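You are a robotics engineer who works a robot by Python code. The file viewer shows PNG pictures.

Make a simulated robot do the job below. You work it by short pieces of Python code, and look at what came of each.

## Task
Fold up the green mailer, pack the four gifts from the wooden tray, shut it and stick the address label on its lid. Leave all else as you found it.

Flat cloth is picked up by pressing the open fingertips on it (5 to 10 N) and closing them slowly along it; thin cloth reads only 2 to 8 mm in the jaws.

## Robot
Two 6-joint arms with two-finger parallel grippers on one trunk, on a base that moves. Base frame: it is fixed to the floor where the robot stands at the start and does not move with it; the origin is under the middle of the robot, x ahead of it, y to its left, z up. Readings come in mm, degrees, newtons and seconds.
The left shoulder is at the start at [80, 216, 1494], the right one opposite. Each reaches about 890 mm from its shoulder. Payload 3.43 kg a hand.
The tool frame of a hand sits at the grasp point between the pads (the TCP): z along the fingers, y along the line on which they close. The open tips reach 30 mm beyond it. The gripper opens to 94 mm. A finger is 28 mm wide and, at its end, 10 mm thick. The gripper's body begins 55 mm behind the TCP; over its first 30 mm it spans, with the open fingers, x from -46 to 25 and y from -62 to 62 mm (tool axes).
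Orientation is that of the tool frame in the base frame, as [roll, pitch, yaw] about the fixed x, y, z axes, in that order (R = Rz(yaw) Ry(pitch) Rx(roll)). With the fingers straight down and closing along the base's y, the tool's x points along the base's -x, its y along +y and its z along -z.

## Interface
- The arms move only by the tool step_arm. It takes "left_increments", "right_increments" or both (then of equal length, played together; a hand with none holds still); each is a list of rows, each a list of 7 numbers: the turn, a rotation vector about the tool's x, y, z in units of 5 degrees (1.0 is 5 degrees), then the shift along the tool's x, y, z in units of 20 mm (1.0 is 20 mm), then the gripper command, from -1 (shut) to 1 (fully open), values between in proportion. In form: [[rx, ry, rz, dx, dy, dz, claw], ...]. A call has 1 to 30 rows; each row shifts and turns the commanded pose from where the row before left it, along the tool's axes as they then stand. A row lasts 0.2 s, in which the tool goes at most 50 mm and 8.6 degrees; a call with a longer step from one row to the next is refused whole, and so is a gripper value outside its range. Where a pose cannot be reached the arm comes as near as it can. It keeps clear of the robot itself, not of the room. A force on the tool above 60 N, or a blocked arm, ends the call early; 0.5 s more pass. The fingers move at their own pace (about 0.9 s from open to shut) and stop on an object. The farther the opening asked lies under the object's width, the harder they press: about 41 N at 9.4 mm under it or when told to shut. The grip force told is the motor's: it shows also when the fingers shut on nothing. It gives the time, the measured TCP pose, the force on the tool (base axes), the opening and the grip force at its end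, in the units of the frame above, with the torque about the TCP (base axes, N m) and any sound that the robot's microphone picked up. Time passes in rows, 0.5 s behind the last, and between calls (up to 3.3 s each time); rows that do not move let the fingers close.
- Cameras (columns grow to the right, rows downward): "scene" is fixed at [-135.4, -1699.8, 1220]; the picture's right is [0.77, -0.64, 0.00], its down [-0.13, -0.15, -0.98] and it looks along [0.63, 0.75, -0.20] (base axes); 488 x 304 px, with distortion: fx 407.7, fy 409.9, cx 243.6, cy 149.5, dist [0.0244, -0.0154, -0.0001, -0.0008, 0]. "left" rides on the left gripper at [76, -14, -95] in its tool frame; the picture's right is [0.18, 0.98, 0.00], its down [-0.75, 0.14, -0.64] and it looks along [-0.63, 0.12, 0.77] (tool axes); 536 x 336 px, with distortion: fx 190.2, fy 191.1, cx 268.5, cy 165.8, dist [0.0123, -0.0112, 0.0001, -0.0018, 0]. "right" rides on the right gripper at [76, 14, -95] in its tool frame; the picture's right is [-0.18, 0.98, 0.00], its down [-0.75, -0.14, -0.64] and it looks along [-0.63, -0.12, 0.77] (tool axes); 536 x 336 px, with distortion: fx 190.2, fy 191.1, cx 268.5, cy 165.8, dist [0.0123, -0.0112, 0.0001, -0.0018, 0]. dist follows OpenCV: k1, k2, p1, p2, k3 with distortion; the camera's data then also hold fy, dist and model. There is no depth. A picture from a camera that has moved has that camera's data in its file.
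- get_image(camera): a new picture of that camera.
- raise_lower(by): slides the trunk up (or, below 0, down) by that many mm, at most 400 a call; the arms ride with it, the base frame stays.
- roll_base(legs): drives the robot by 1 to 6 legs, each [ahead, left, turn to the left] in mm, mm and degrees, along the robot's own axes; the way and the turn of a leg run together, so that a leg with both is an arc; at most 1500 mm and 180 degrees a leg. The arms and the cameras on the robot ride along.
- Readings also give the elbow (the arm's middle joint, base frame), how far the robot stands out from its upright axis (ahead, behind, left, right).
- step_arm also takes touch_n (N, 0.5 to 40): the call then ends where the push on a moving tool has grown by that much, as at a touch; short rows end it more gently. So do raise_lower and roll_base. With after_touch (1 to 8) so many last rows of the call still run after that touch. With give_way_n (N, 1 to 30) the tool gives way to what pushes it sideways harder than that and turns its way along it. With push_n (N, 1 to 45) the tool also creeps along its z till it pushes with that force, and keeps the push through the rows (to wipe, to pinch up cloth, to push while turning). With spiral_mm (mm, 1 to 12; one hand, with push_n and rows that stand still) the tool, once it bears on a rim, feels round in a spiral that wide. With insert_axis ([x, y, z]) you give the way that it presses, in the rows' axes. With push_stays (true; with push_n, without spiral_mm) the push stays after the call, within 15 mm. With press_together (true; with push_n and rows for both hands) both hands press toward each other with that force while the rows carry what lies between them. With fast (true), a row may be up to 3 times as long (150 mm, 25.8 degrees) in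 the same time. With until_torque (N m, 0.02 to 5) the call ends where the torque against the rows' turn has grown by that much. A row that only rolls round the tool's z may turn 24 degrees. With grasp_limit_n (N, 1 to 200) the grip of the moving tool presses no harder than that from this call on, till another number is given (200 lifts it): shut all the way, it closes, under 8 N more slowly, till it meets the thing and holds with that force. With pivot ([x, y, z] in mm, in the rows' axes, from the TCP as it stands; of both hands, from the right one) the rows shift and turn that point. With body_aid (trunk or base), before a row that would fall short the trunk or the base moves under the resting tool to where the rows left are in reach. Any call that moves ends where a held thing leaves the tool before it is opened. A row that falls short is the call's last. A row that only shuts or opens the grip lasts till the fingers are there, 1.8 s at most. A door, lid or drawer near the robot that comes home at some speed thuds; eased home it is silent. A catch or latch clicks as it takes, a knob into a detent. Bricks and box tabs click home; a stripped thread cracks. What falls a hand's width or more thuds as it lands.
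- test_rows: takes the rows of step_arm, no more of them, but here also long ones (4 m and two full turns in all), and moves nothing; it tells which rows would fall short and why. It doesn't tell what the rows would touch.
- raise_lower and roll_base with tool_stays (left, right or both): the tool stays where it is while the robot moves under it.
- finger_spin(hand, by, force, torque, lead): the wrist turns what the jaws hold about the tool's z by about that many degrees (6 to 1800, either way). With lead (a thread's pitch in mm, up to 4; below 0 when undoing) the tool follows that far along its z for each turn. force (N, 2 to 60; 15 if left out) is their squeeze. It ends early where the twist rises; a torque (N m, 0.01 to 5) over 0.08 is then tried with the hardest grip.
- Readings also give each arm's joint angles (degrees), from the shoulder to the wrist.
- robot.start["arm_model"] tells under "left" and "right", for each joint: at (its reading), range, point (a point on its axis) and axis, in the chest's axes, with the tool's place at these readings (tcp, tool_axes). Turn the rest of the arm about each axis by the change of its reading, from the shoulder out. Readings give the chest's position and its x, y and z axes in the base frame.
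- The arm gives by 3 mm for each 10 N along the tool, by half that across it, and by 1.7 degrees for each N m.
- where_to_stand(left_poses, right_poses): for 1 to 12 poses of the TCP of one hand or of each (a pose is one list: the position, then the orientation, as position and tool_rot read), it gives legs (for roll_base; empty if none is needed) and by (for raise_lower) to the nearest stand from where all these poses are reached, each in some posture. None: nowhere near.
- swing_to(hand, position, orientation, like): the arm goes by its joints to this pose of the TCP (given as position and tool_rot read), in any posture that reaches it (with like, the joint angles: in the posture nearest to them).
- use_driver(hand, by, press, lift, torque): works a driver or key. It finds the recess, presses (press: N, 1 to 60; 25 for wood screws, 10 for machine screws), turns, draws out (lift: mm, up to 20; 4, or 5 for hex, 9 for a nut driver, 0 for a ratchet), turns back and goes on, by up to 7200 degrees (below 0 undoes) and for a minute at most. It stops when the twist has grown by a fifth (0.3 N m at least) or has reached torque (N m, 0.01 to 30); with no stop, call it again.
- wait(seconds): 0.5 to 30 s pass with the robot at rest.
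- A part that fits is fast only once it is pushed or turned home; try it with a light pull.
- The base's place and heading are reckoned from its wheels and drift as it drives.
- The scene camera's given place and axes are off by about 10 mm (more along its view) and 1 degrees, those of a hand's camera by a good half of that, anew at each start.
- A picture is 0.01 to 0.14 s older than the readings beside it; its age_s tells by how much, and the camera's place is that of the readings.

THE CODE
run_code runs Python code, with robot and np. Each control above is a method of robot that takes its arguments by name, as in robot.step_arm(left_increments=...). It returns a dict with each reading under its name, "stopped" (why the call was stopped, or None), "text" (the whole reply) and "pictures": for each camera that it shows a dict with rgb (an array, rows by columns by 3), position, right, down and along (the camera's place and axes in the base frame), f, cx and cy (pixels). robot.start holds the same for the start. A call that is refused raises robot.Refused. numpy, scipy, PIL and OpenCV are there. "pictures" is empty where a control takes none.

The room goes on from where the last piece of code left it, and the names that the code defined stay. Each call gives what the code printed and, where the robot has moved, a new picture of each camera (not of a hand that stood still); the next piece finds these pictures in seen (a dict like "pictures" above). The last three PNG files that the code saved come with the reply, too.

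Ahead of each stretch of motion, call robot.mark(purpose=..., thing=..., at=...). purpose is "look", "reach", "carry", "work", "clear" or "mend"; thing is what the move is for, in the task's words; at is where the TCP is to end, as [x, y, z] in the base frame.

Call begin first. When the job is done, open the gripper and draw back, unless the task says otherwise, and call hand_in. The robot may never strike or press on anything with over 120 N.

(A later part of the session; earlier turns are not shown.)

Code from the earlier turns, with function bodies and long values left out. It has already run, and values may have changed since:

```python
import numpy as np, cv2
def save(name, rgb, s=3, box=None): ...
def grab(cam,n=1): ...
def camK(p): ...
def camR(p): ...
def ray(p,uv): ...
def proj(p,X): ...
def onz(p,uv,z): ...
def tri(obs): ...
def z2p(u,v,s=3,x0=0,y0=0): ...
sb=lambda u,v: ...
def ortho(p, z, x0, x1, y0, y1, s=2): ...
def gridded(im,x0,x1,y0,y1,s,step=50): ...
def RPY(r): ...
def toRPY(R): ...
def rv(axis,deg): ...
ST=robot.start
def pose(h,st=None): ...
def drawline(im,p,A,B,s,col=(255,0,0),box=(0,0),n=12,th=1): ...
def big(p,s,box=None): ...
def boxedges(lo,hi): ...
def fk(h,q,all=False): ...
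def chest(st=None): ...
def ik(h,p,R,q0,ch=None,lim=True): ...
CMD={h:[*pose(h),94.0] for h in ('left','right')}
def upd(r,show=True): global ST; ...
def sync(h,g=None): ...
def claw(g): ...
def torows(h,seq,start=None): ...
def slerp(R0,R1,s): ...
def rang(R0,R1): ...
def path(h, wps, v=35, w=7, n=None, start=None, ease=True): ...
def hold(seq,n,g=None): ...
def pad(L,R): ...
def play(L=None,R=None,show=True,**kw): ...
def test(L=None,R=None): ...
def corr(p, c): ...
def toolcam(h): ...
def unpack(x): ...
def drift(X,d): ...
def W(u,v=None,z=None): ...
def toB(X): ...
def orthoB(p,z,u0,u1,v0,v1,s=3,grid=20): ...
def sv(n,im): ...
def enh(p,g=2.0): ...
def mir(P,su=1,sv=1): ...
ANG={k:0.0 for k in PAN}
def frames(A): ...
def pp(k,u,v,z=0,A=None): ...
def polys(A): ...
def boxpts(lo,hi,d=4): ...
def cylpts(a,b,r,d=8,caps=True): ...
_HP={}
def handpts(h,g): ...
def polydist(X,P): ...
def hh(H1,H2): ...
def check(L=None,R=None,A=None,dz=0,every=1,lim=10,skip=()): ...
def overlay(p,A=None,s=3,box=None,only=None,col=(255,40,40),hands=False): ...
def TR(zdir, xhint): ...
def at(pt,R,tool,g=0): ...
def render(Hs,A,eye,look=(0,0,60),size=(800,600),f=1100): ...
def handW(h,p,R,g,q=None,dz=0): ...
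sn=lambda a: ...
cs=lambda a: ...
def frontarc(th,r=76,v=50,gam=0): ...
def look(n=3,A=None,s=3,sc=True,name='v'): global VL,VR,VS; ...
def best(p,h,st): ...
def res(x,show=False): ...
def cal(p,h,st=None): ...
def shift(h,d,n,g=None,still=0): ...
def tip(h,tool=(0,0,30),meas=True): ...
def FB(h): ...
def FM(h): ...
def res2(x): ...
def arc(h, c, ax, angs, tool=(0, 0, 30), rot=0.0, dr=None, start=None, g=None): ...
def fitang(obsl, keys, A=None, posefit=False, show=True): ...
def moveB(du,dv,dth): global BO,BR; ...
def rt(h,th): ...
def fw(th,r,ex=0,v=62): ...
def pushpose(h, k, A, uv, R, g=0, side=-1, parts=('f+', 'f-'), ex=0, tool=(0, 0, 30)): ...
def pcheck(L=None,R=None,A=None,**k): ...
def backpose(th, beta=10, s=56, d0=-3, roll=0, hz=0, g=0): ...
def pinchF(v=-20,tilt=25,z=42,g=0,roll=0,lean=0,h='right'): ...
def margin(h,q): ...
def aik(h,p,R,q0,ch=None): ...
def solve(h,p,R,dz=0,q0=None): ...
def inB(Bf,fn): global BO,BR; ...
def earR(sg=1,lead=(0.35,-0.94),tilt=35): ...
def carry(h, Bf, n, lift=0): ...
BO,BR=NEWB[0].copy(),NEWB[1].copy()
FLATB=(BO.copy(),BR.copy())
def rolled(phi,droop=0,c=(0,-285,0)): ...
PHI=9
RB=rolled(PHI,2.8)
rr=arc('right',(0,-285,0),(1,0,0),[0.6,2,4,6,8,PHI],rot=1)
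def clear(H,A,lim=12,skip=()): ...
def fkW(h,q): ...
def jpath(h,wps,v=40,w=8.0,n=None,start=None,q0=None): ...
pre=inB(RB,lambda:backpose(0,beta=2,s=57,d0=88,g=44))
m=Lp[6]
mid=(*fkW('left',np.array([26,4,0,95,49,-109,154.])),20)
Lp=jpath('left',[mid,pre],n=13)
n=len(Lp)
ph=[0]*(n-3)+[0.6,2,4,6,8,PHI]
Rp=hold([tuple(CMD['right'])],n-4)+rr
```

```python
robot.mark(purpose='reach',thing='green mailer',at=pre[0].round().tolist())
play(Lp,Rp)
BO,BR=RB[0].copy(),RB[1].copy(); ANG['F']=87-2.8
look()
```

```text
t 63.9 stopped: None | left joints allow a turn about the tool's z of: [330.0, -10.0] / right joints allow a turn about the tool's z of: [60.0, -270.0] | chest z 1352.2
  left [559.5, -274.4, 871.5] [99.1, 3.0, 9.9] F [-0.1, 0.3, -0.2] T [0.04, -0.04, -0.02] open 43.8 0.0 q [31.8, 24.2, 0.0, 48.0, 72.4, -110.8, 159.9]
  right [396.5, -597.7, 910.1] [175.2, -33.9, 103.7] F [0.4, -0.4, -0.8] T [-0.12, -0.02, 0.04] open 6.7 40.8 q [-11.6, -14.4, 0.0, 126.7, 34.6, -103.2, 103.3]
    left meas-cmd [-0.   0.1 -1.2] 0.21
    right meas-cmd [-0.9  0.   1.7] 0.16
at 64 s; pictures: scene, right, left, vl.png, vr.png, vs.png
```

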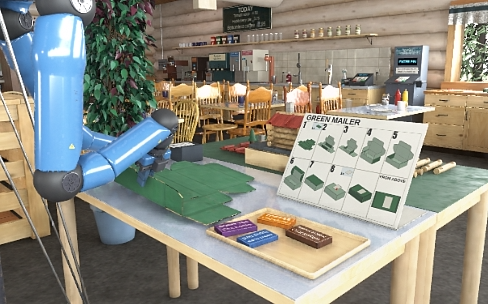

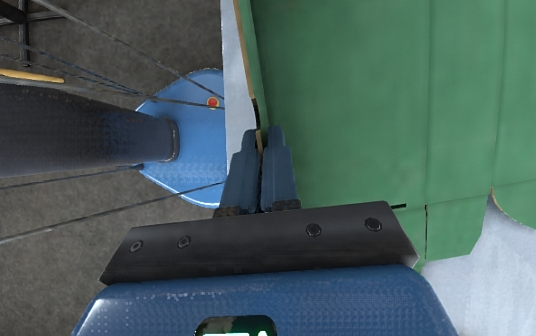

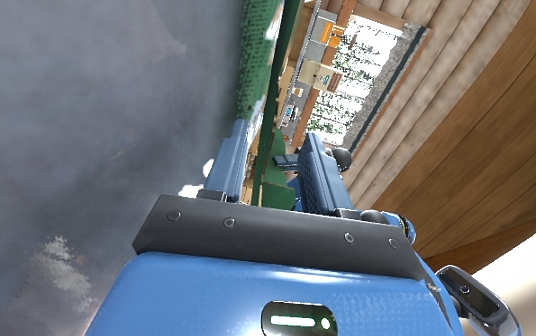

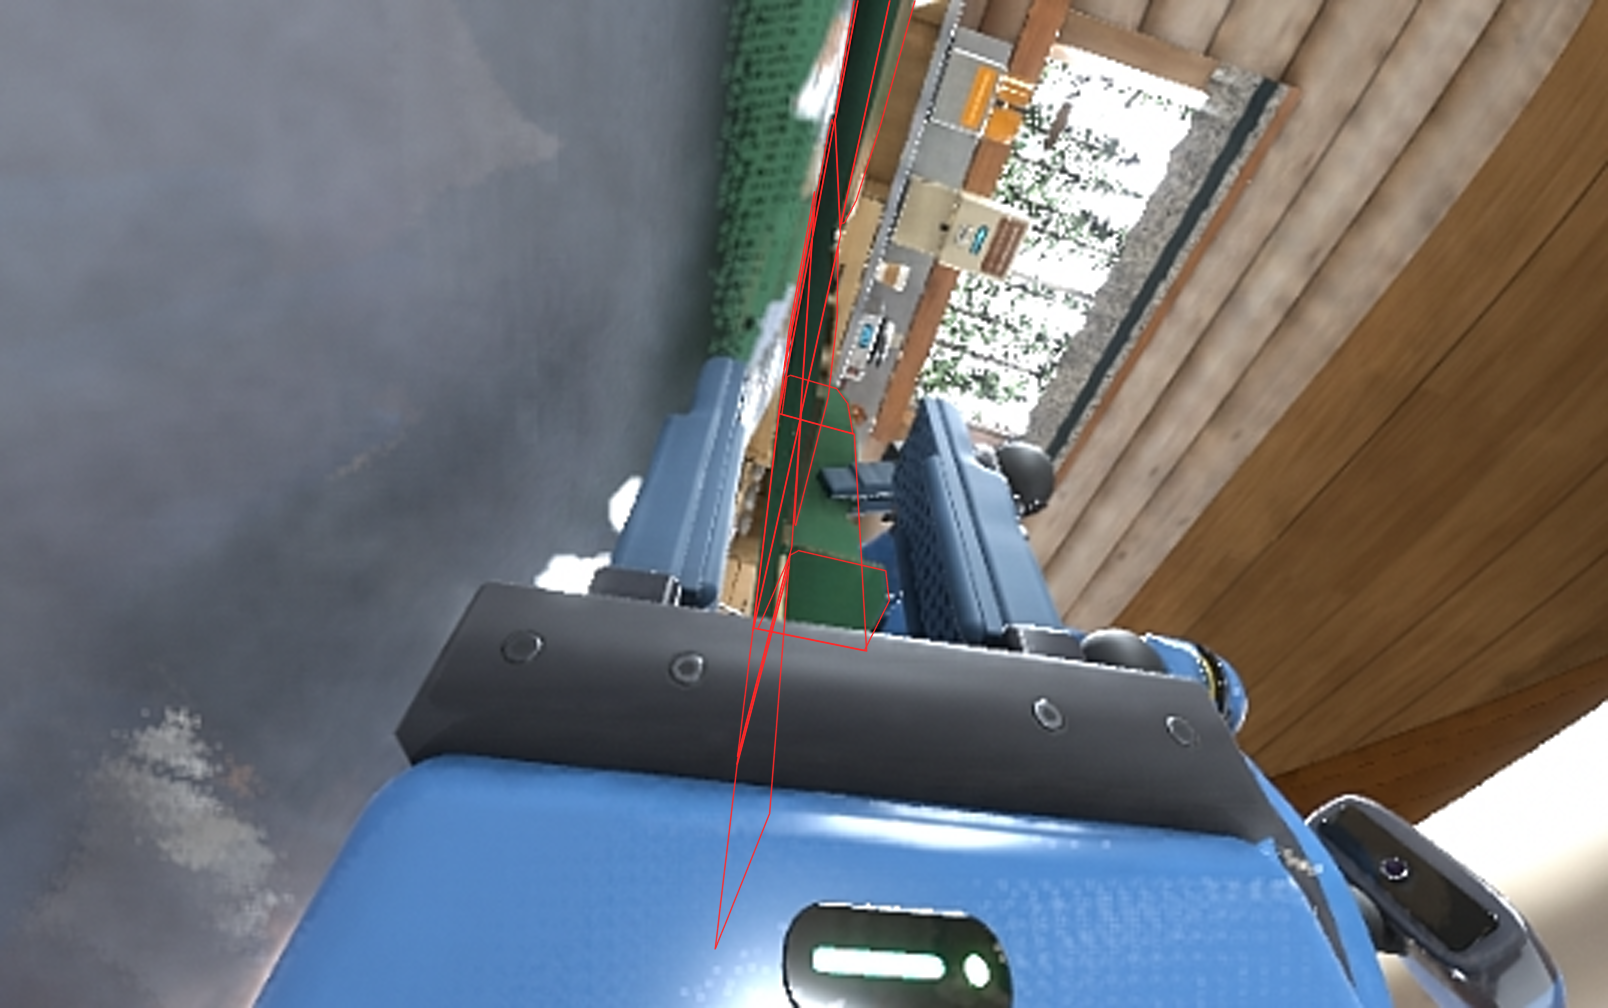

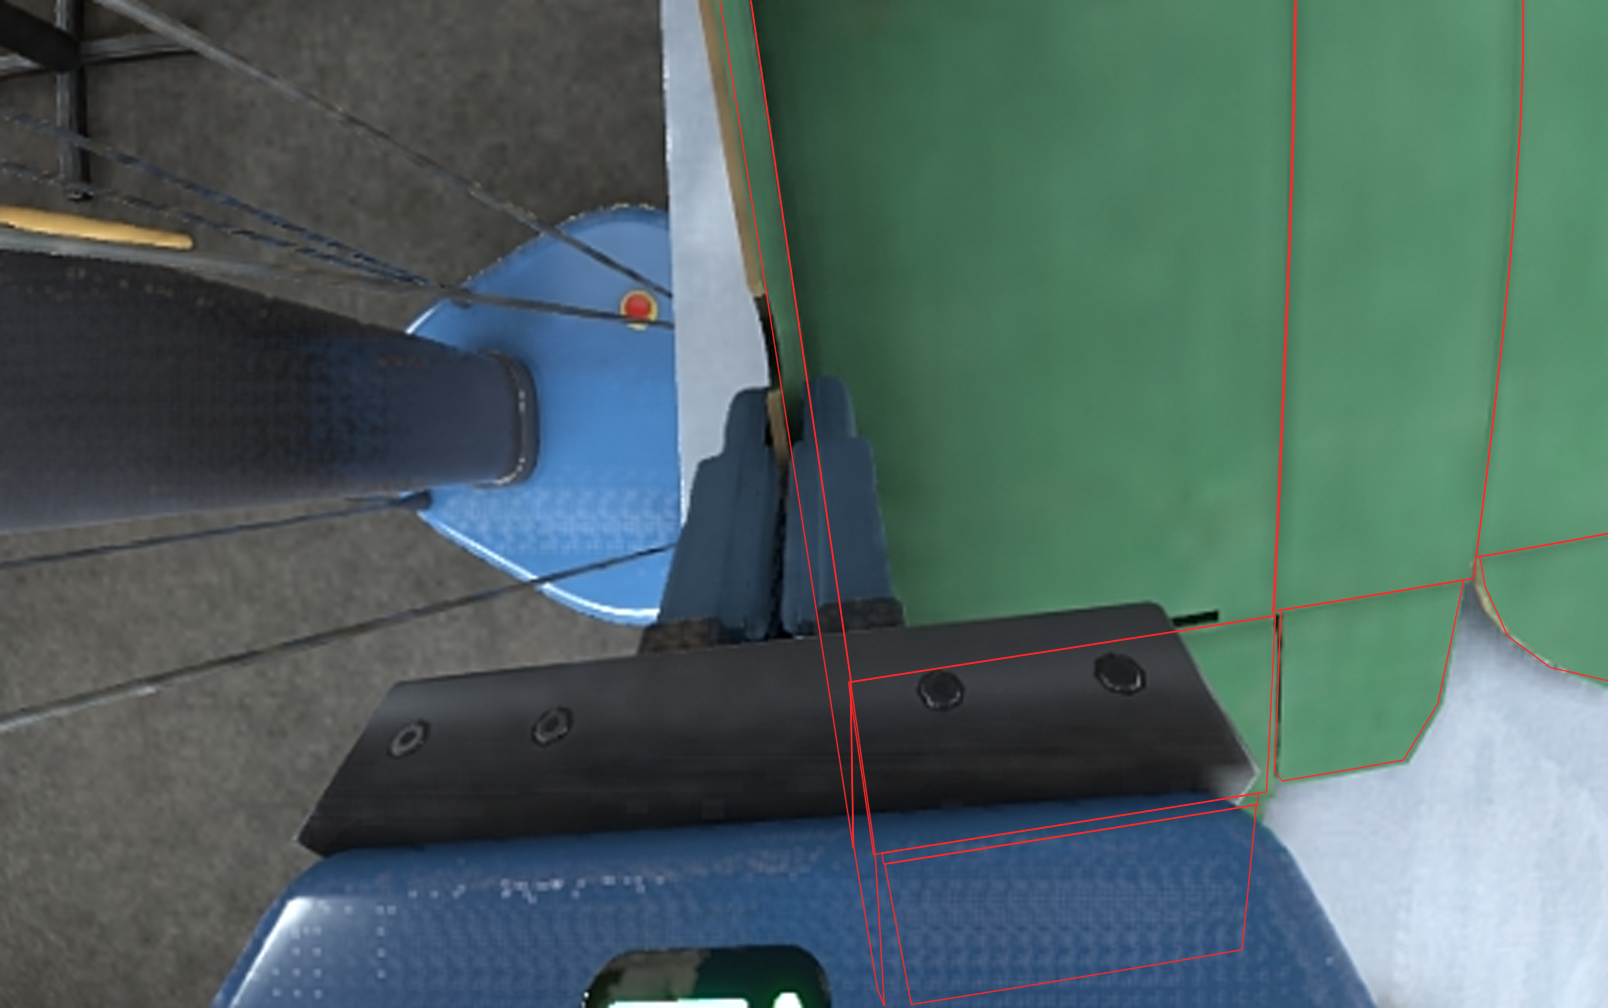

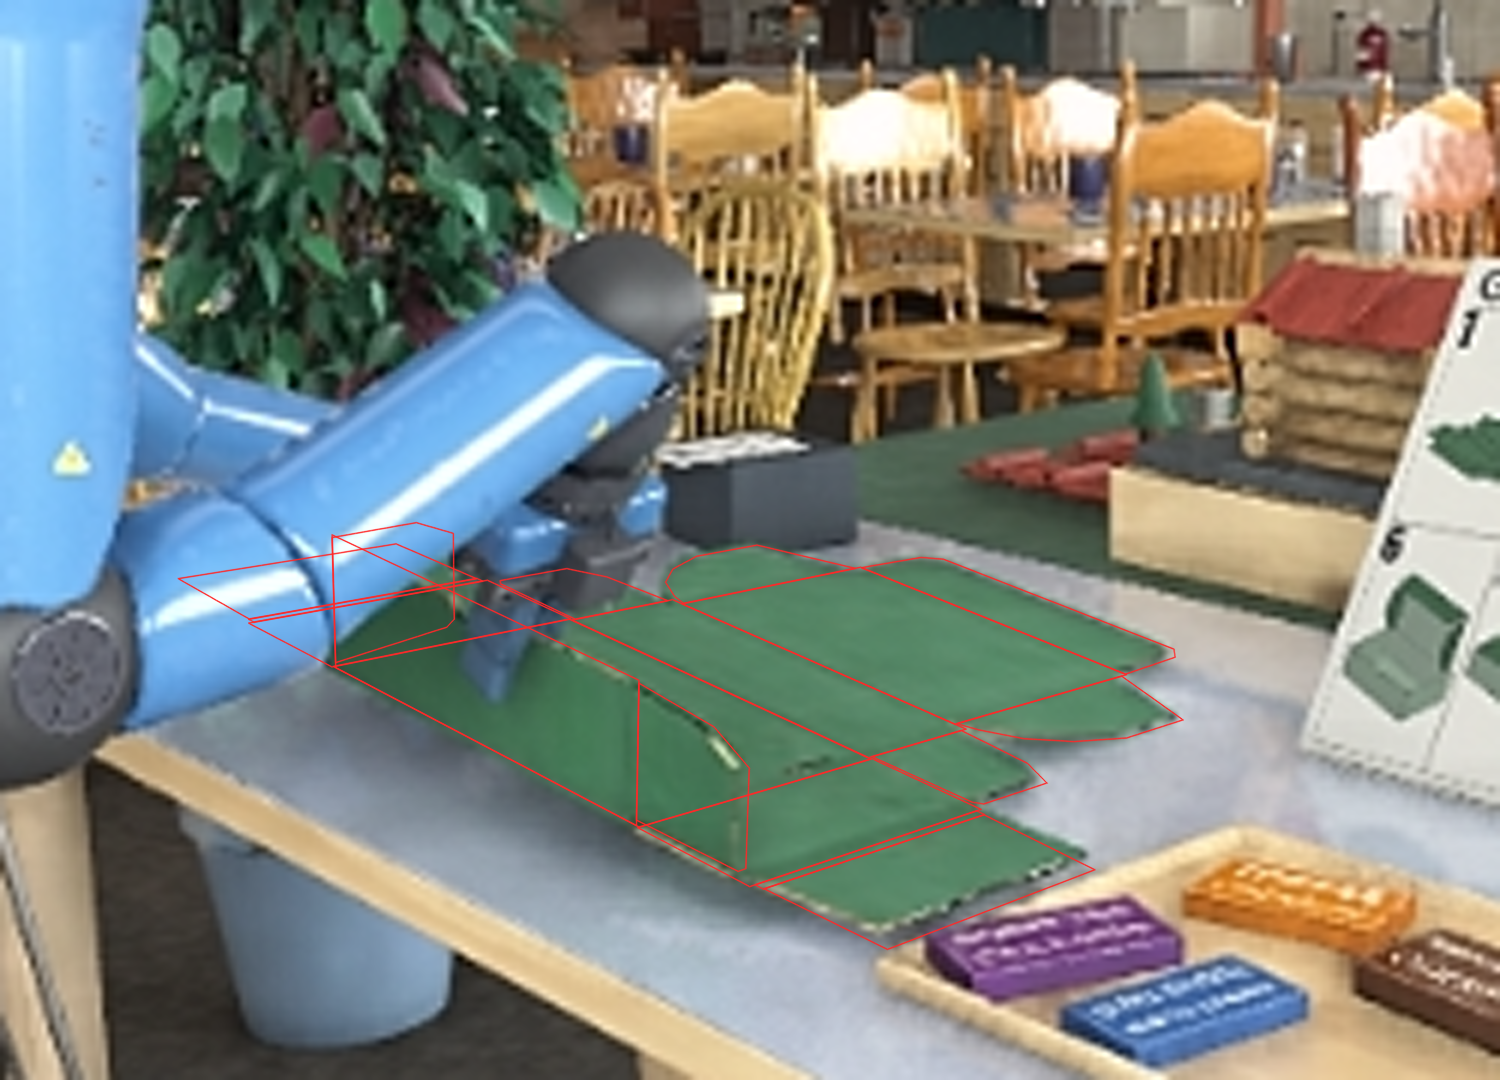

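```python
gr=backpose(0,beta=10,s=55,d0=-1,g=44)
Lp=path('left',[gr],n=5)
Lp=Lp[:3]+[(Lp[3][0],Lp[3][1],34),(gr[0],gr[1],22)]+[(gr[0],gr[1],0)]*3
robot.mark(purpose='reach',thing='green mailer',at=gr[0].round().tolist())
play(Lp); print(FM('left'),FM('right'))
VL=cal(grab('left',3),'left');sv('a',overlay(VL,s=3))
P0=W(81,122.5,0)
BO,BR=FLATB[0].copy(),FLATB[1].copy(); ANG['F']=92
P0b=toB(P0); print(P0b)
def backarc(th,phi,hL,vL=None,g=0,uL=None):
    Rw=rv((1,0,0),phi)@rv((0,-1,0),th); beta=10; z=np.array([-sn(beta),-cs(beta),0]); xx=np.array([cs(beta),-sn(beta),0])
    Pp=np.array([P0b[0] if uL is None else uL,P0b[1]+(122.5-P0b[1])*(1-phi/9) if vL is None else vL,hL])
    return at(Pp+Rw@np.array([55,-1,0]),BR@Rw@np.c_[xx,np.cross(z,xx),z],(0,0,30),g)
x=backarc(-2.8,9,P0b[2]); print(x[0]-CMD['left'][0],rang(x[1],CMD['left'][1]))
SEQ=[(0,8.5,55),(6,7,53),(13,4.5,49),(20,2,44),(27,0.5,36),(35,0,26),(43,0,16),(51,0,8),(59,0,3.5)]+[(a,0,1.5) for a in (67,75,83,91,99,107,115,122,128,132)]
Lp=[backarc(*a) for a in SEQ]
Rout=pinchF(v=-195,z=85,tilt=32,g=30)
check(Lp,[Rout],[{**ANG,'B':a[0]} for a in SEQ],every=2,lim=14,skip=(('f+','eBL'),('f-','eBL'),('f+','B'),('f-','B')))
test(Lp)
```

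```text
t 66.4 stopped: None | left joints allow a turn about the tool's z of: [330.0, -10.0] | chest z 1352.2
  left [579.8, -360.3, 859.2] [98.5, 4.3, 2.1] F [0.8, -0.4, -0.4] T [-0.01, -0.06, -0.05] open 6.1 41.3 q [20.3, 27.2, 0.0, 39.6, 72.9, -106.5, 157.1]
  right [396.5, -597.7, 910.1] [175.3, -34.0, 103.8] F [-0.8, -1.1, 0.0] T [-0.12, -0.01, -0.01] open 6.7 40.8 q [-11.6, -14.4, 0.0, 126.6, 34.7, -103.2, 103.3]
    left meas-cmd [0.7 0.3 0.6] 0.19
[ 0.06 -0.18  0.28] [ 0.15 -0.52 -0.29]
[ 80.81 118.72  55.95]
[0. 0. 0.] 0.0
0  l q[20, 27, 41, 73, -107, 155] {} r q[20, -6, 120, 35, -125, 80] ERR 10 {} hh 351.4
1  r q[20, -6, 120, 35, -125, 80] ERR 10 {} hh 
2  l q[20, 26, 42, 75, -107, 142] {'body:eBL': 13.3} r q[20, -6, 120, 35, -125, 80] ERR 10 {} hh 350.9
3  r q[20, -6, 120, 35, -125, 80] ERR 10 {} hh 
4  l q[21, 25, 42, 76, -108, 127] {'body:eBL': 9.8, 'body:table': 8.9} r q[20, -6, 120, 35, -125, 80] ERR 10 {} hh 351.0
5  r q[20, -6, 120, 35, -125, 80] ERR 10 {} hh 
6  l q[22, 21, 48, 76, -107, 114] {'f+:lid': 11.8, 'f+:dL': 10.9, 'f-:lid': 4.3, 'f-:dL': 1.5, 'body:eBL': 9.0, 'body:table': 0.9} r q[20, -6, 120, 35, -125, 80] ERR 10 {} hh 348.5
7  r q[20, -6, 120, 35, -125, 80] ERR 10 {} hh 
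8  l q[22, 16, 56, 76, -105, 101] {'f+:lid': 7.6, 'f+:dL': 8.5, 'f-:lid': 7.4, 'f-:dL': 8.4, 'body:eBL': 7.6, 'body:table': 2.4} r q[20, -6, 120, 35, -125, 80] ERR 10 {} hh 344.2
9  r q[20, -6, 120, 35, -125, 80] ERR 10 {} hh 
10  l q[23, 11, 66, 76, -104, 89] {'f+:lid': 8.7, 'f+:dL': 9.8, 'f-:lid': 8.7, 'f-:dL': 9.8, 'body:eBL': 7.9} r q[20, -6, 120, 35, -125, 80] ERR 10 {} hh 335.7
11  r q[20, -6, 120, 35, -125, 80] ERR 10 {} hh 
12  l q[24, 6, 72, 77, -103, 75] {'f+:lid': 8.5, 'f+:dL': 9.7, 'f-:lid': 8.5, 'f-:dL': 9.7, 'body:eBL': 8.0} r q[20, -6, 120, 35, -125, 80] ERR 10 {} hh 327.8
13  r q[20, -6, 120, 35, -125, 80] ERR 10 {} hh 
14  l q[25, 2, 77, 78, -102, 59] {'f+:lid': 8.6, 'f+:dL': 9.7, 'f-:lid': 8.6, 'f-:dL': 9.7, 'body:eBL': 8.0, 'body:Li': 10.6, 'body:table': 12.8} r q[20, -6, 120, 35, -125, 80] ERR 10 {} hh 321.7
15  r q[20, -6, 120, 35, -125, 80] ERR 10 {} hh 
16  l q[26, -1, 78, 79, -100, 43] {'f+:lid': 8.7, 'f+:dL': 9.8, 'f-:lid': 8.7, 'f-:dL': 9.8, 'body:eBL': 7.9, 'body:Lo': 8.7, 'body:Li': -0.9, 'body:table': -0.5} r q[20, -6, 120, 35, -125, 80] ERR 10 {} hh 318.0
17  r q[20, -6, 120, 35, -125, 80] ERR 10 {} hh 
18  l q[27, -2, 78, 80, -100, 31] {'f+:lid': 8.8, 'f+:dL': 10.0, 'f-:lid': 8.8, 'f-:dL': 10.0, 'body:eBL': 7.8, 'body:Lo': 6.7, 'body:Li': -1.0, 'body:table': -9.3} r q[20, -6, 120, 35, -125, 80] ERR 10 {} hh 316.8
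every row is in reach
at 66 s; pictures: scene, left, a.png
```

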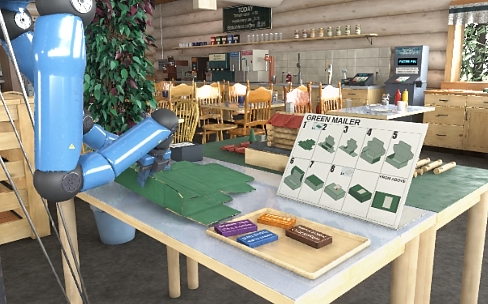

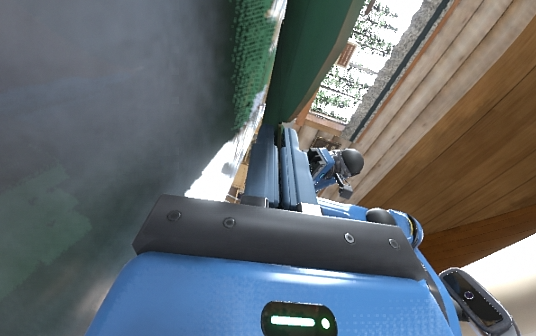

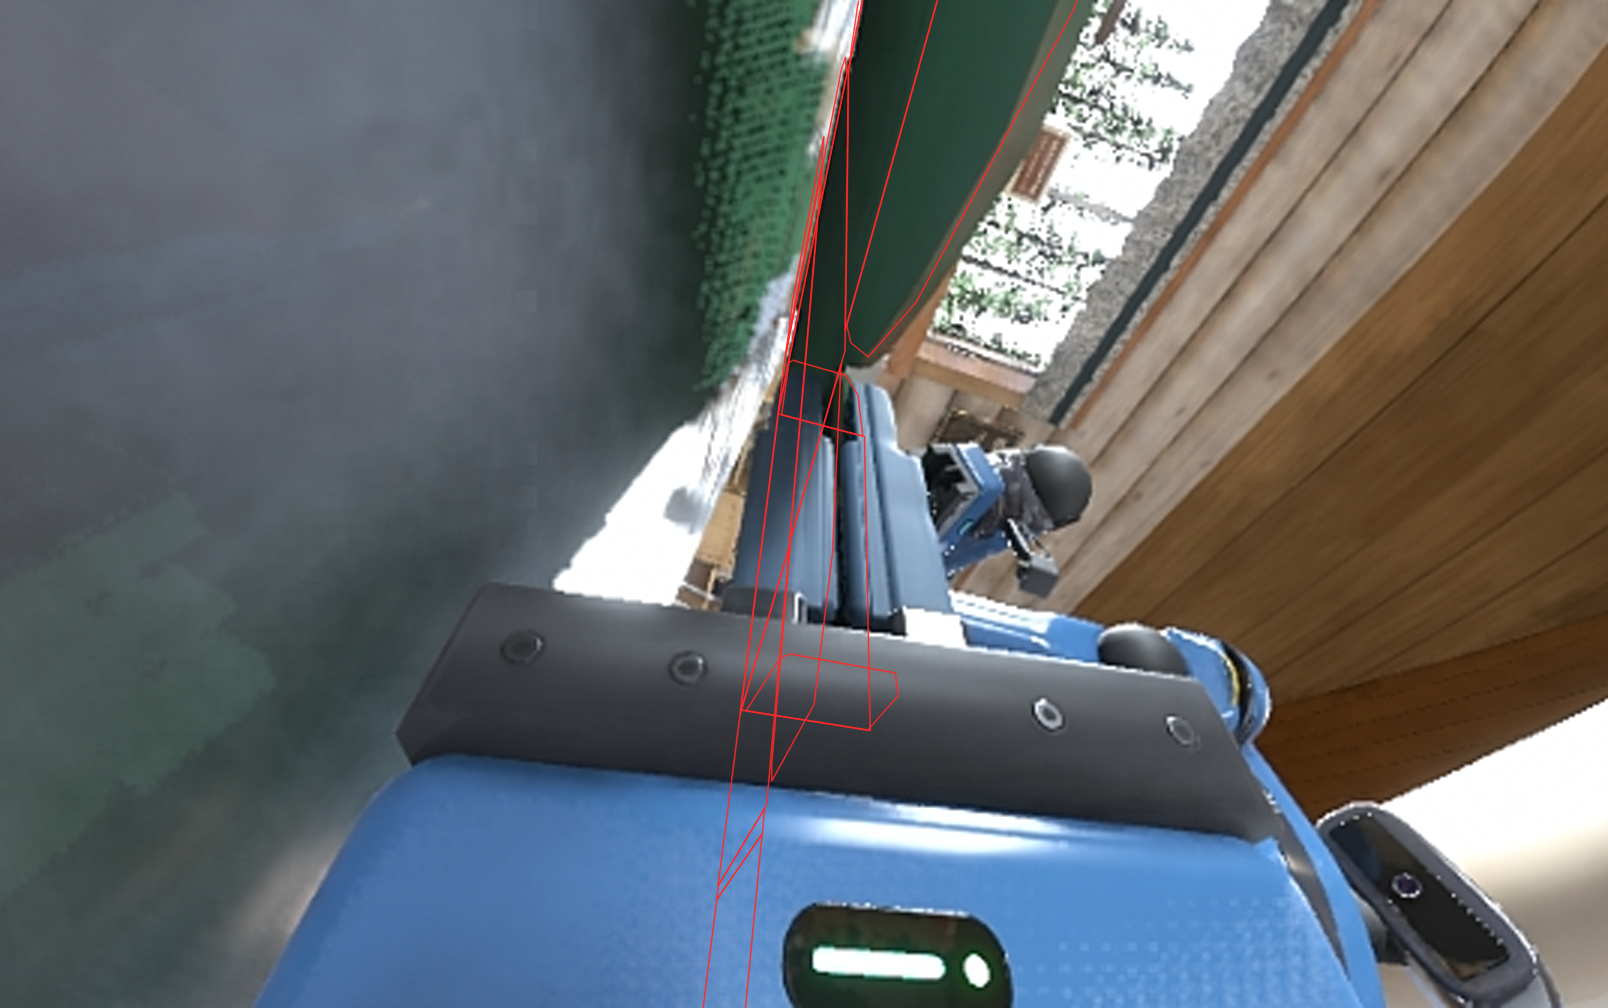

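```python
_HP.clear()
def handpts(h,g):
    key=(h,int(round(g)))
    if key in _HP: return _HP[key]
    g=key[1]/2; cy=-14 if h=='left' else 14; o={}
    for s,n in ((1,'f+'),(-1,'f-')):
        P=np.vstack([boxpts((-14,g,5),(14,g+10,30),2.5),boxpts((-14,g,-55),(14,g+15,5),4)]); o[n]=P*[1,s,1]
    o['body']=np.vstack([boxpts((-25,-45,-105),(25,45,-55),6),boxpts((-46,-17,-90),(-25,17,-55),6),boxpts((-14,-g-15,-85),(14,g+15,-55),7)])
    o['cam']=np.vstack([cylpts((83,cy,-103),(83,cy,-104),21),cylpts((83,cy,-108),(35,0,-128),9)])
    o['wrist']=np.vstack([cylpts((0,0,-105),(0,0,-175),37,caps=False),cylpts((0,0,-204),(0,0,-206),42)])
    _HP[key]=o; return o
SEQ=[(0,8.5,55),(6,7,53),(13,4.5,50),(20,2,45),(27,0.5,38),(35,0,29),(43,0,20),(51,0,12),(59,0,6)]+[(a,0,hh_) for a,hh_ in ((67,3),(75,2),(83,2),(91,2),(99,2),(107,3),(115,4),(122,5),(129,6),(134,7),(136.5,7))]
Lp=[backarc(*a) for a in SEQ]
Rout=at((-118,-225,75),TR((0.3,0.2,-0.93),(0,1,0)),(0,0,30),30)
check(Lp,[Rout],[{**ANG,'B':a[0]-a[2]/2.8} for a in SEQ],every=2,lim=14,skip=('eBL','B','lid','dL'))
check([Lp[-1]],[Rout],{**ANG,'B':137},lim=60,skip=('eBL','B','Lo','Li','floor','Ro','Ri'))
p,R,g=CMD['right']
Rp=[(p,R,28),(p,R,30)]+path('right',[(p-R[:,2]*52,slerp(R,Rout[1],.15),30),at((-112,-150,118),slerp(R,Rout[1],.7),(0,0,30),30),Rout],n=11,start=(p,R,30))
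inB(RB,lambda:check(None,Rp,{**ANG,'F':88},every=2,lim=14,skip=('eBL','B','lid','dL'))); test(None,Rp)
```

```text
0  l q[20, 27, 41, 73, -107, 155] {} r q[22, -25, 137, 19, -102, 64] {} hh 388.0
2  l q[20, 26, 42, 75, -108, 143] {} r q[22, -25, 137, 19, -102, 64] {} hh 387.8
4  l q[21, 25, 43, 77, -108, 128] {} r q[22, -25, 137, 19, -102, 64] {} hh 387.9
6  l q[22, 21, 50, 76, -107, 115] {} r q[22, -25, 137, 19, -102, 64] {} hh 382.4
8  l q[22, 16, 57, 76, -106, 102] {} r q[22, -25, 137, 19, -102, 64] {} hh 376.8
10  l q[23, 11, 66, 76, -104, 89] {} r q[22, -25, 137, 19, -102, 64] {} hh 363.2
12  l q[24, 6, 73, 77, -103, 75] {} r q[22, -25, 137, 19, -102, 64] {} hh 343.4
14  l q[25, 2, 77, 78, -102, 60] {} r q[22, -25, 137, 19, -102, 64] {} hh 325.6
16  l q[26, -1, 79, 79, -100, 44] {} r q[22, -25, 137, 19, -102, 64] {} hh 312.2
18  l q[27, -3, 79, 80, -100, 30] {'body:Lo': 9.4, 'body:Li': 7.1, 'body:table': 9.3} r q[22, -25, 137, 19, -102, 64] {} hh 304.4
19  l q[27, -3, 79, 80, -100, 27] {'body:Lo': 7.4, 'body:Li': 4.3, 'body:table': 6.5} r q[22, -25, 137, 19, -102, 64] {} hh 303.3
0  l q[27, -3, 79, 80, -100, 27] {'f+:eFL': 24.7, 'f+:lid': 5.9, 'f+:dL': 6.4, 'f+:table': 28.6, 'f-:eFL': 31.2, 'f-:lid': 7.8, 'f-:dL': 8.3, 'f-:table': 36.5, 'body:dL': 37.3, 'body:table': 6.5, 'cam:dL': 38.8, 'wrist:table': 25.4, 'arm:table': 41.7} r q[22, -25, 137, 19, -102, 64] {'f+:eFR': 32.4, 'f+:dR': 52.0, 'f-:eFR': 56.7, 'body:dR': 58.4, 'cam:tuck': 44.4} hh 303.3
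0  r q[-11, -14, 127, 35, -103, 103] {'f+:F': 7.7} hh 230.6
2  r q[-10, -14, 128, 34, -105, 103] {'f+:F': 8.7} hh 235.5
4  r q[-7, -13, 135, 33, -112, 103] {'f+:F': 11.8} hh 262.4
6  r q[-1, -18, 140, 27, -112, 94] {} hh 301.9
8  r q[7, -22, 143, 22, -110, 83] {} hh 332.8
10  r q[16, -24, 140, 20, -106, 72] {} hh 364.0
12  l q {} r q[22, -25, 137, 19, -102, 64] {} hh 388.6
right hand would fall short: row 13 (row 13: the arm would meet the robot's body; short by 7.0 mm and 1.0 degrees; the last pose is in reach with the trunk moved by -50.0 mm; with body_aid the robot looks for a place from which the rows are in reach)
at 66 s; pictures: scene
```

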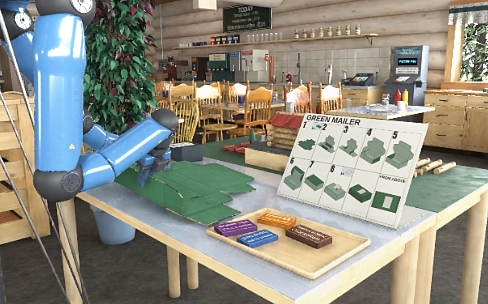

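```python
Rout=at((-116,-212,88),TR((0.27,0.13,-0.95),(-0.3,1,0)),(0,0,30),30)
Rp=[(p,R,28),(p,R,30)]+path('right',[(p-R[:,2]*52,slerp(R,Rout[1],.15),30),at((-110,-150,118),slerp(R,Rout[1],.7),(0,0,30),30),Rout],n=11,start=(p,R,30))
check([Lp[-1]],[Rout],{**ANG,'B':138},lim=50,skip=('eBL','B','Lo','Li','floor','Ro','Ri','dL','eFL'))
rep=robot.test_rows(right_increments=torows('right',Rp))['text']; print(rep)
if 'every row' in rep:
    robot.mark(purpose='clear',thing='green mailer',at=Rout[0].round().tolist())
    play(None,Rp[:2]+[Rp[1]]+Rp[2:])
    robot.mark(purpose='work',thing='green mailer',at=Lp[10][0].round().tolist())
    play(hold(Lp[:11],2)); print(FM('left'))
    look(A={**ANG,'B':75})
```

```text
0  l q[27, -3, 79, 80, -100, 27] {'f+:lid': 5.8, 'f+:table': 28.6, 'f-:lid': 8.8, 'f-:table': 36.5, 'body:table': 6.5, 'wrist:table': 25.4, 'arm:table': 41.7} r q[13, -25, 141, 13, -103, 56] {'f+:eFR': 34.5, 'f+:dR': 33.2, 'cam:tuck': 31.7} hh 321.7
every row is in reach
t 70.4 stopped: None | right joints allow a turn about the tool's z of: [110.0, -220.0] | chest z 1352.2
  left [579.8, -360.2, 859.0] [98.5, 4.2, 2.1] F [0.3, 0.2, -0.1] T [0.0, -0.07, 0.02] open 6.1 41.8 q [20.3, 27.2, 0.0, 39.7, 72.9, -106.4, 157.0]
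  right [390.2, -769.8, 919.5] [163.1, -3.0, 118.5] F [0.4, -0.3, -0.3] T [0.0, 0.04, -0.03] open 29.9 0.3 q [12.8, -24.7, 0.0, 140.8, 13.1, -103.9, 56.7]
    right meas-cmd [-0.9 -0.7  1.8] 0.71
t 73.1 stopped: None | left joints allow a turn about the tool's z of: [260.0, -80.0] | chest z 1352.3
  left [533.9, -365.7, 861.1] [122.9, -71.7, -23.0] F [-0.2, 0.7, 2.1] T [-0.47, 0.22, 0.11] open 6.6 40.9 q [23.1, 11.3, 0.0, 65.4, 76.0, -104.6, 88.9]
  right [389.9, -769.8, 919.8] [162.9, -2.9, 118.5] F [0.1, -0.4, 0.0] T [0.01, -0.02, 0.0] open 29.9 0.0 q [12.7, -24.7, 0.0, 140.8, 13.1, -103.9, 56.8]
    left meas-cmd [-0.8  0.1 -0.2] 0.38
[0.77 0.15 2.8 ]
at 73 s; pictures: scene, right, left, vl.png, vr.png, vs.png
```

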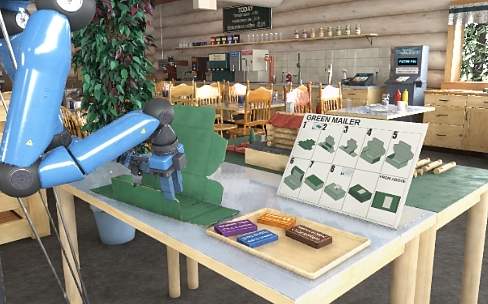

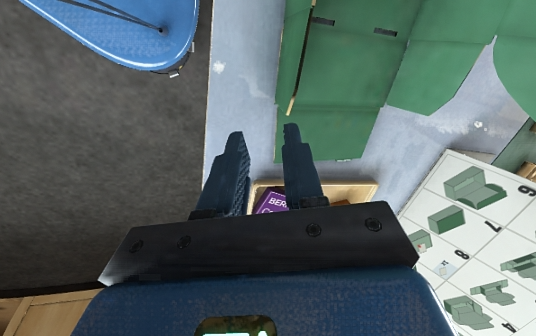

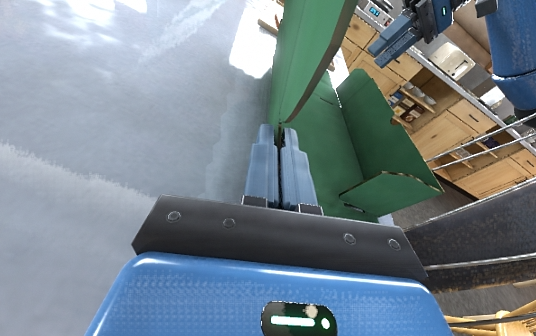

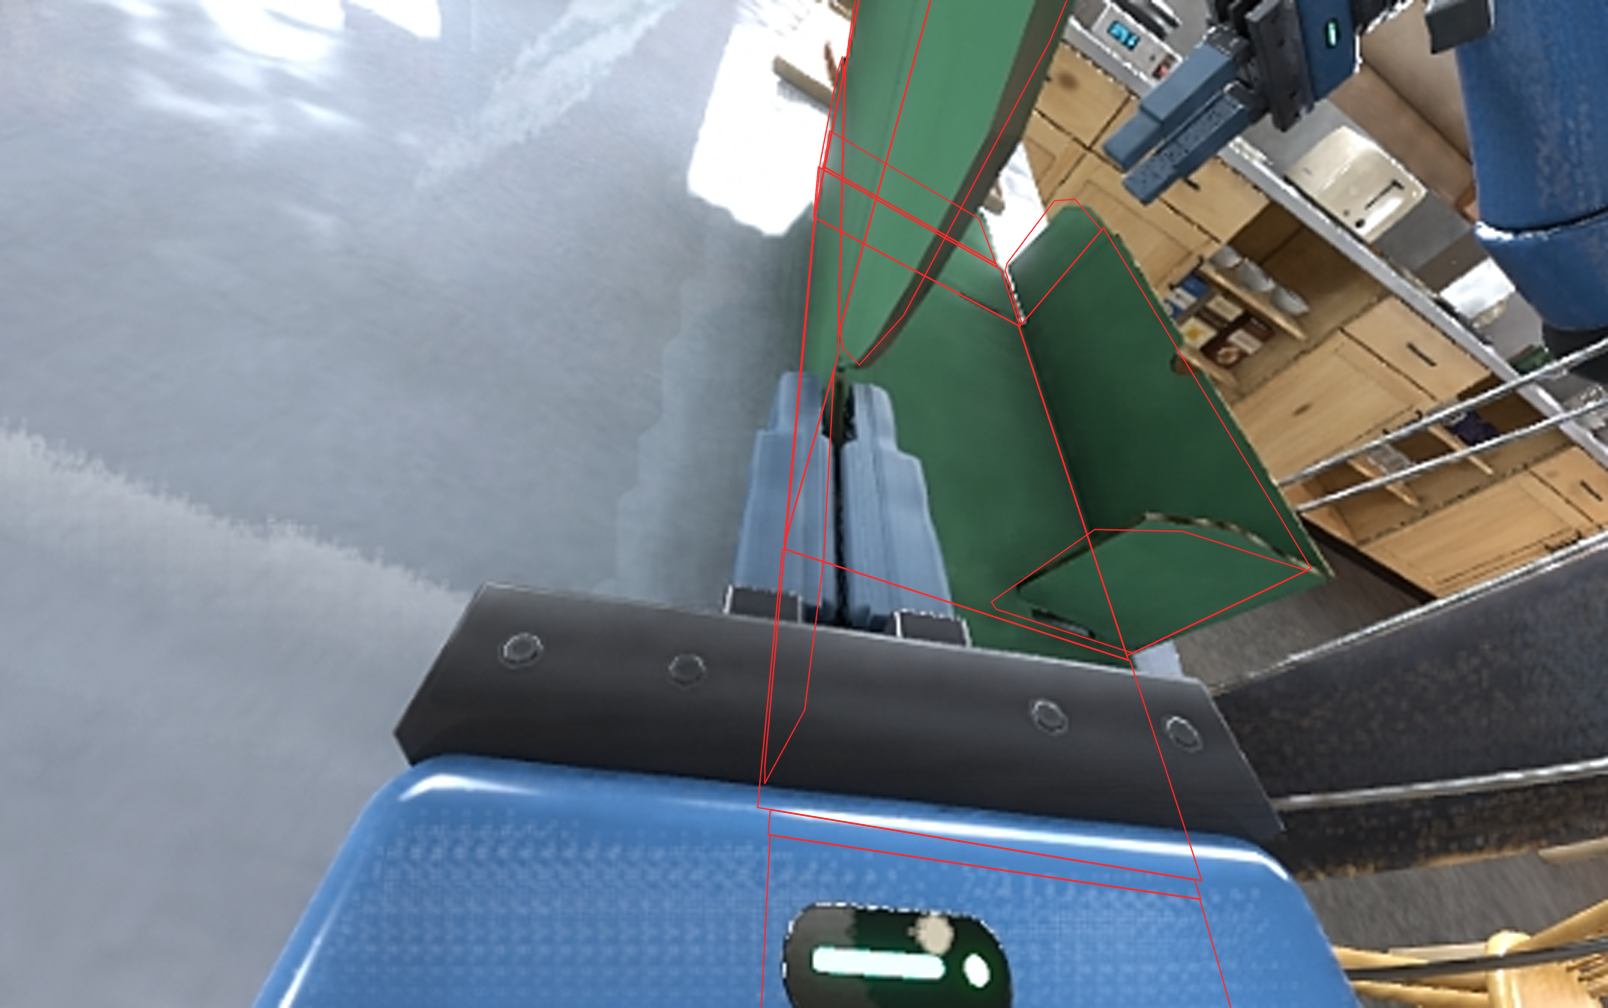

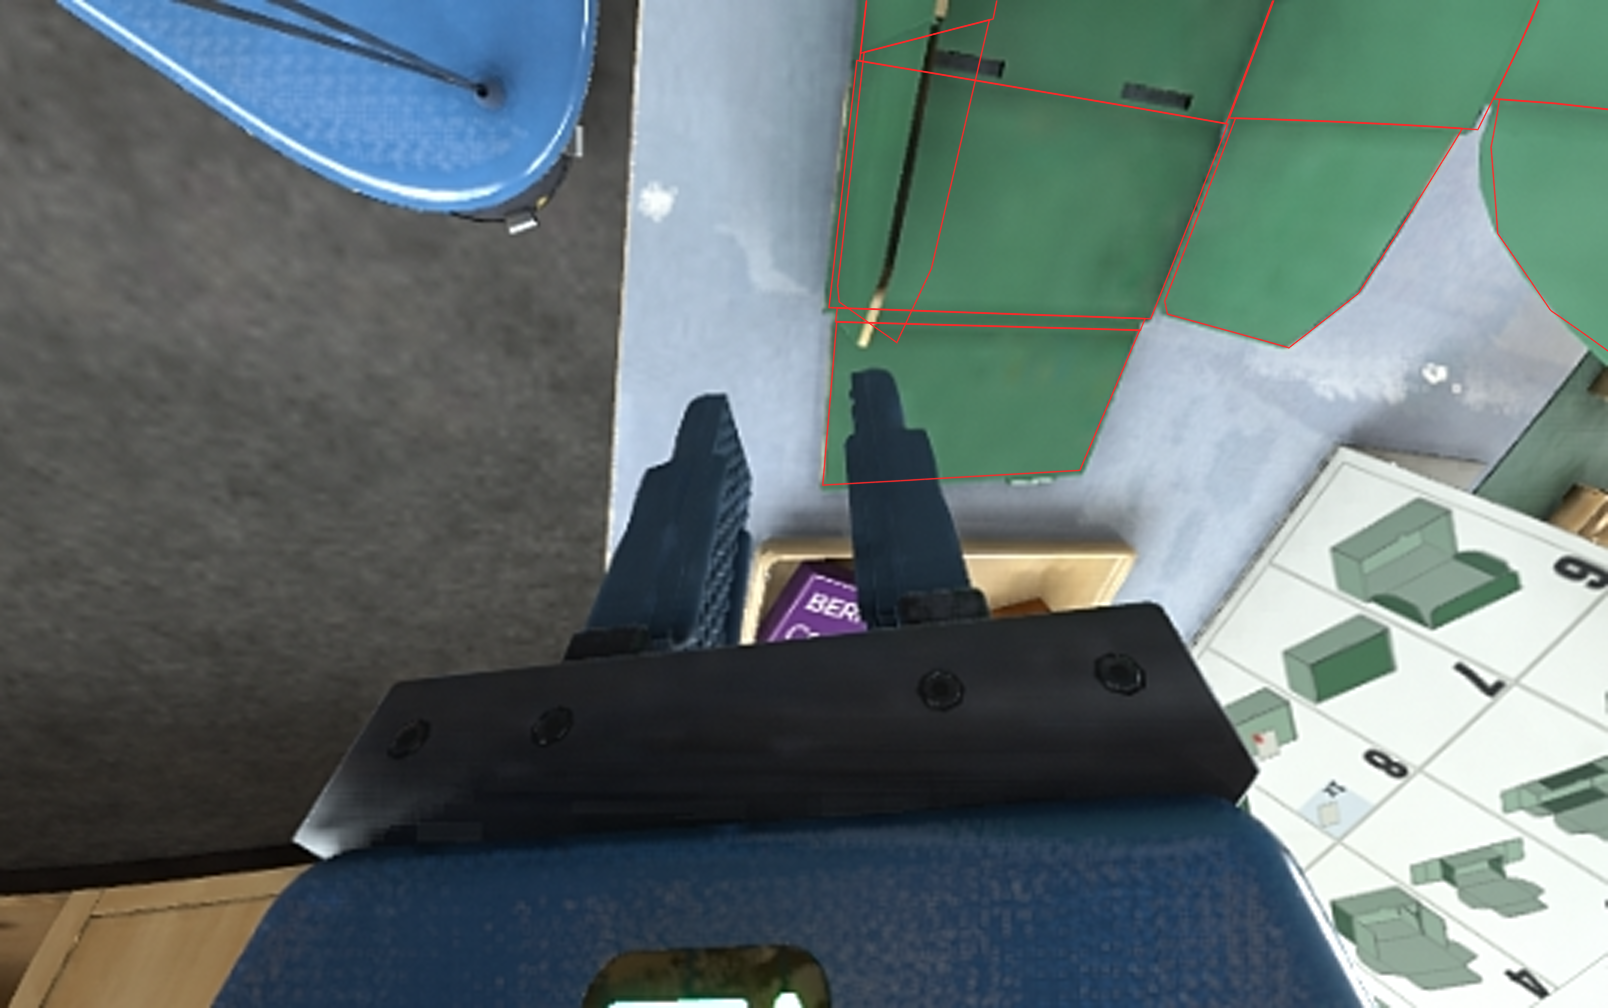

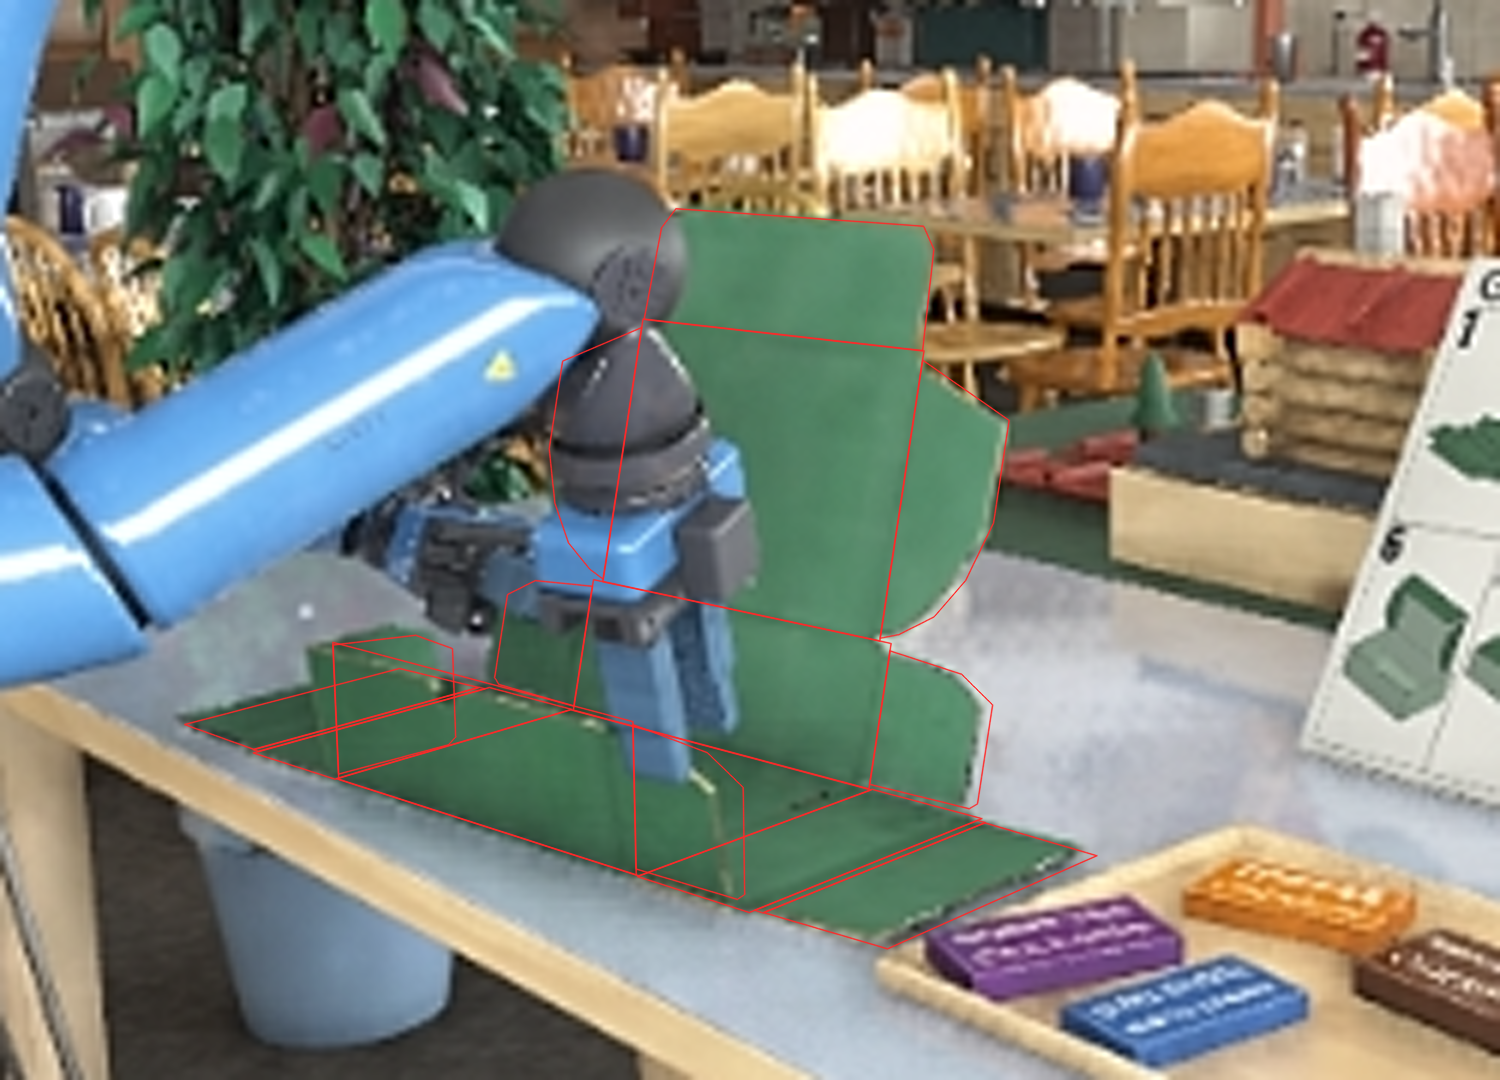

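```python
robot.mark(purpose='work',thing='green mailer',at=Lp[-1][0].round().tolist())
play(hold(Lp[11:],2)); print(FM('left'),np.array(ST['left_wrist_torque'])@BR)
Sa=cal(grab('scene',2),'scene'); sv('a',overlay(Sa,{**ANG,'B':136,'F':84},6,(60,70,310,250)))
bk=[backarc(a,0,h_) for a,h_ in ((132,7),(124,5.5),(116,4),(108,3),(100,2),(93,1.5),(88,1.5))]
play(hold(bk,2)); print(FM('left'),np.array(ST['left_wrist_torque'])@BR)
ANG['B']=88; ANG['F']=84
VL=cal(grab('left',3),'left');sv('b',overlay(VL,s=3));VR=cal(grab('right',3),'right');sv('c',overlay(VR,s=3))
```

```text
t 75.4 stopped: None | left joints allow a turn about the tool's z of: [200.0, -140.0] | chest z 1352.2
  left [475.0, -376.8, 848.8] [-99.8, -43.1, -154.7] F [0.3, -0.3, 2.1] T [0.12, 0.32, -0.01] open 6.6 41.0 q [27.6, -3.0, 0.0, 78.7, 80.0, -99.8, 27.5]
  right [390.1, -769.8, 919.7] [163.0, -2.9, 118.5] F [0.2, -0.2, -0.5] T [-0.01, 0.01, -0.01] open 29.9 0.0 q [12.7, -24.7, 0.0, 140.8, 13.1, -103.9, 56.8]
    left meas-cmd [-1.6  0.7 -0.7] 0.53
[ 0.42 -0.09  2.62] [ 0.18  0.29 -0.01]
t 77.3 stopped: None | left joints allow a turn about the tool's z of: [250.0, -90.0] | chest z 1352.2
  left [521.4, -367.3, 863.8] [168.7, -79.7, -67.5] F [1.4, -0.4, 2.6] T [-0.03, 0.03, 0.01] open 6.5 40.5 q [24.0, 7.6, 0.0, 70.9, 76.6, -103.6, 77.5]
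  right [389.8, -770.0, 919.7] [162.8, -3.1, 118.5] F [0.3, 0.5, -0.2] T [-0.03, -0.01, 0.02] open 29.9 0.1 q [12.7, -24.7, 0.0, 140.8, 13.1, -103.9, 56.8]
    left meas-cmd [-0.1  1.2  1. ] 0.11
[-0.25 -1.19  3.47] [-0.02  0.04  0.01]
at 77 s; pictures: scene, left, a.png, b.png, c.png
```

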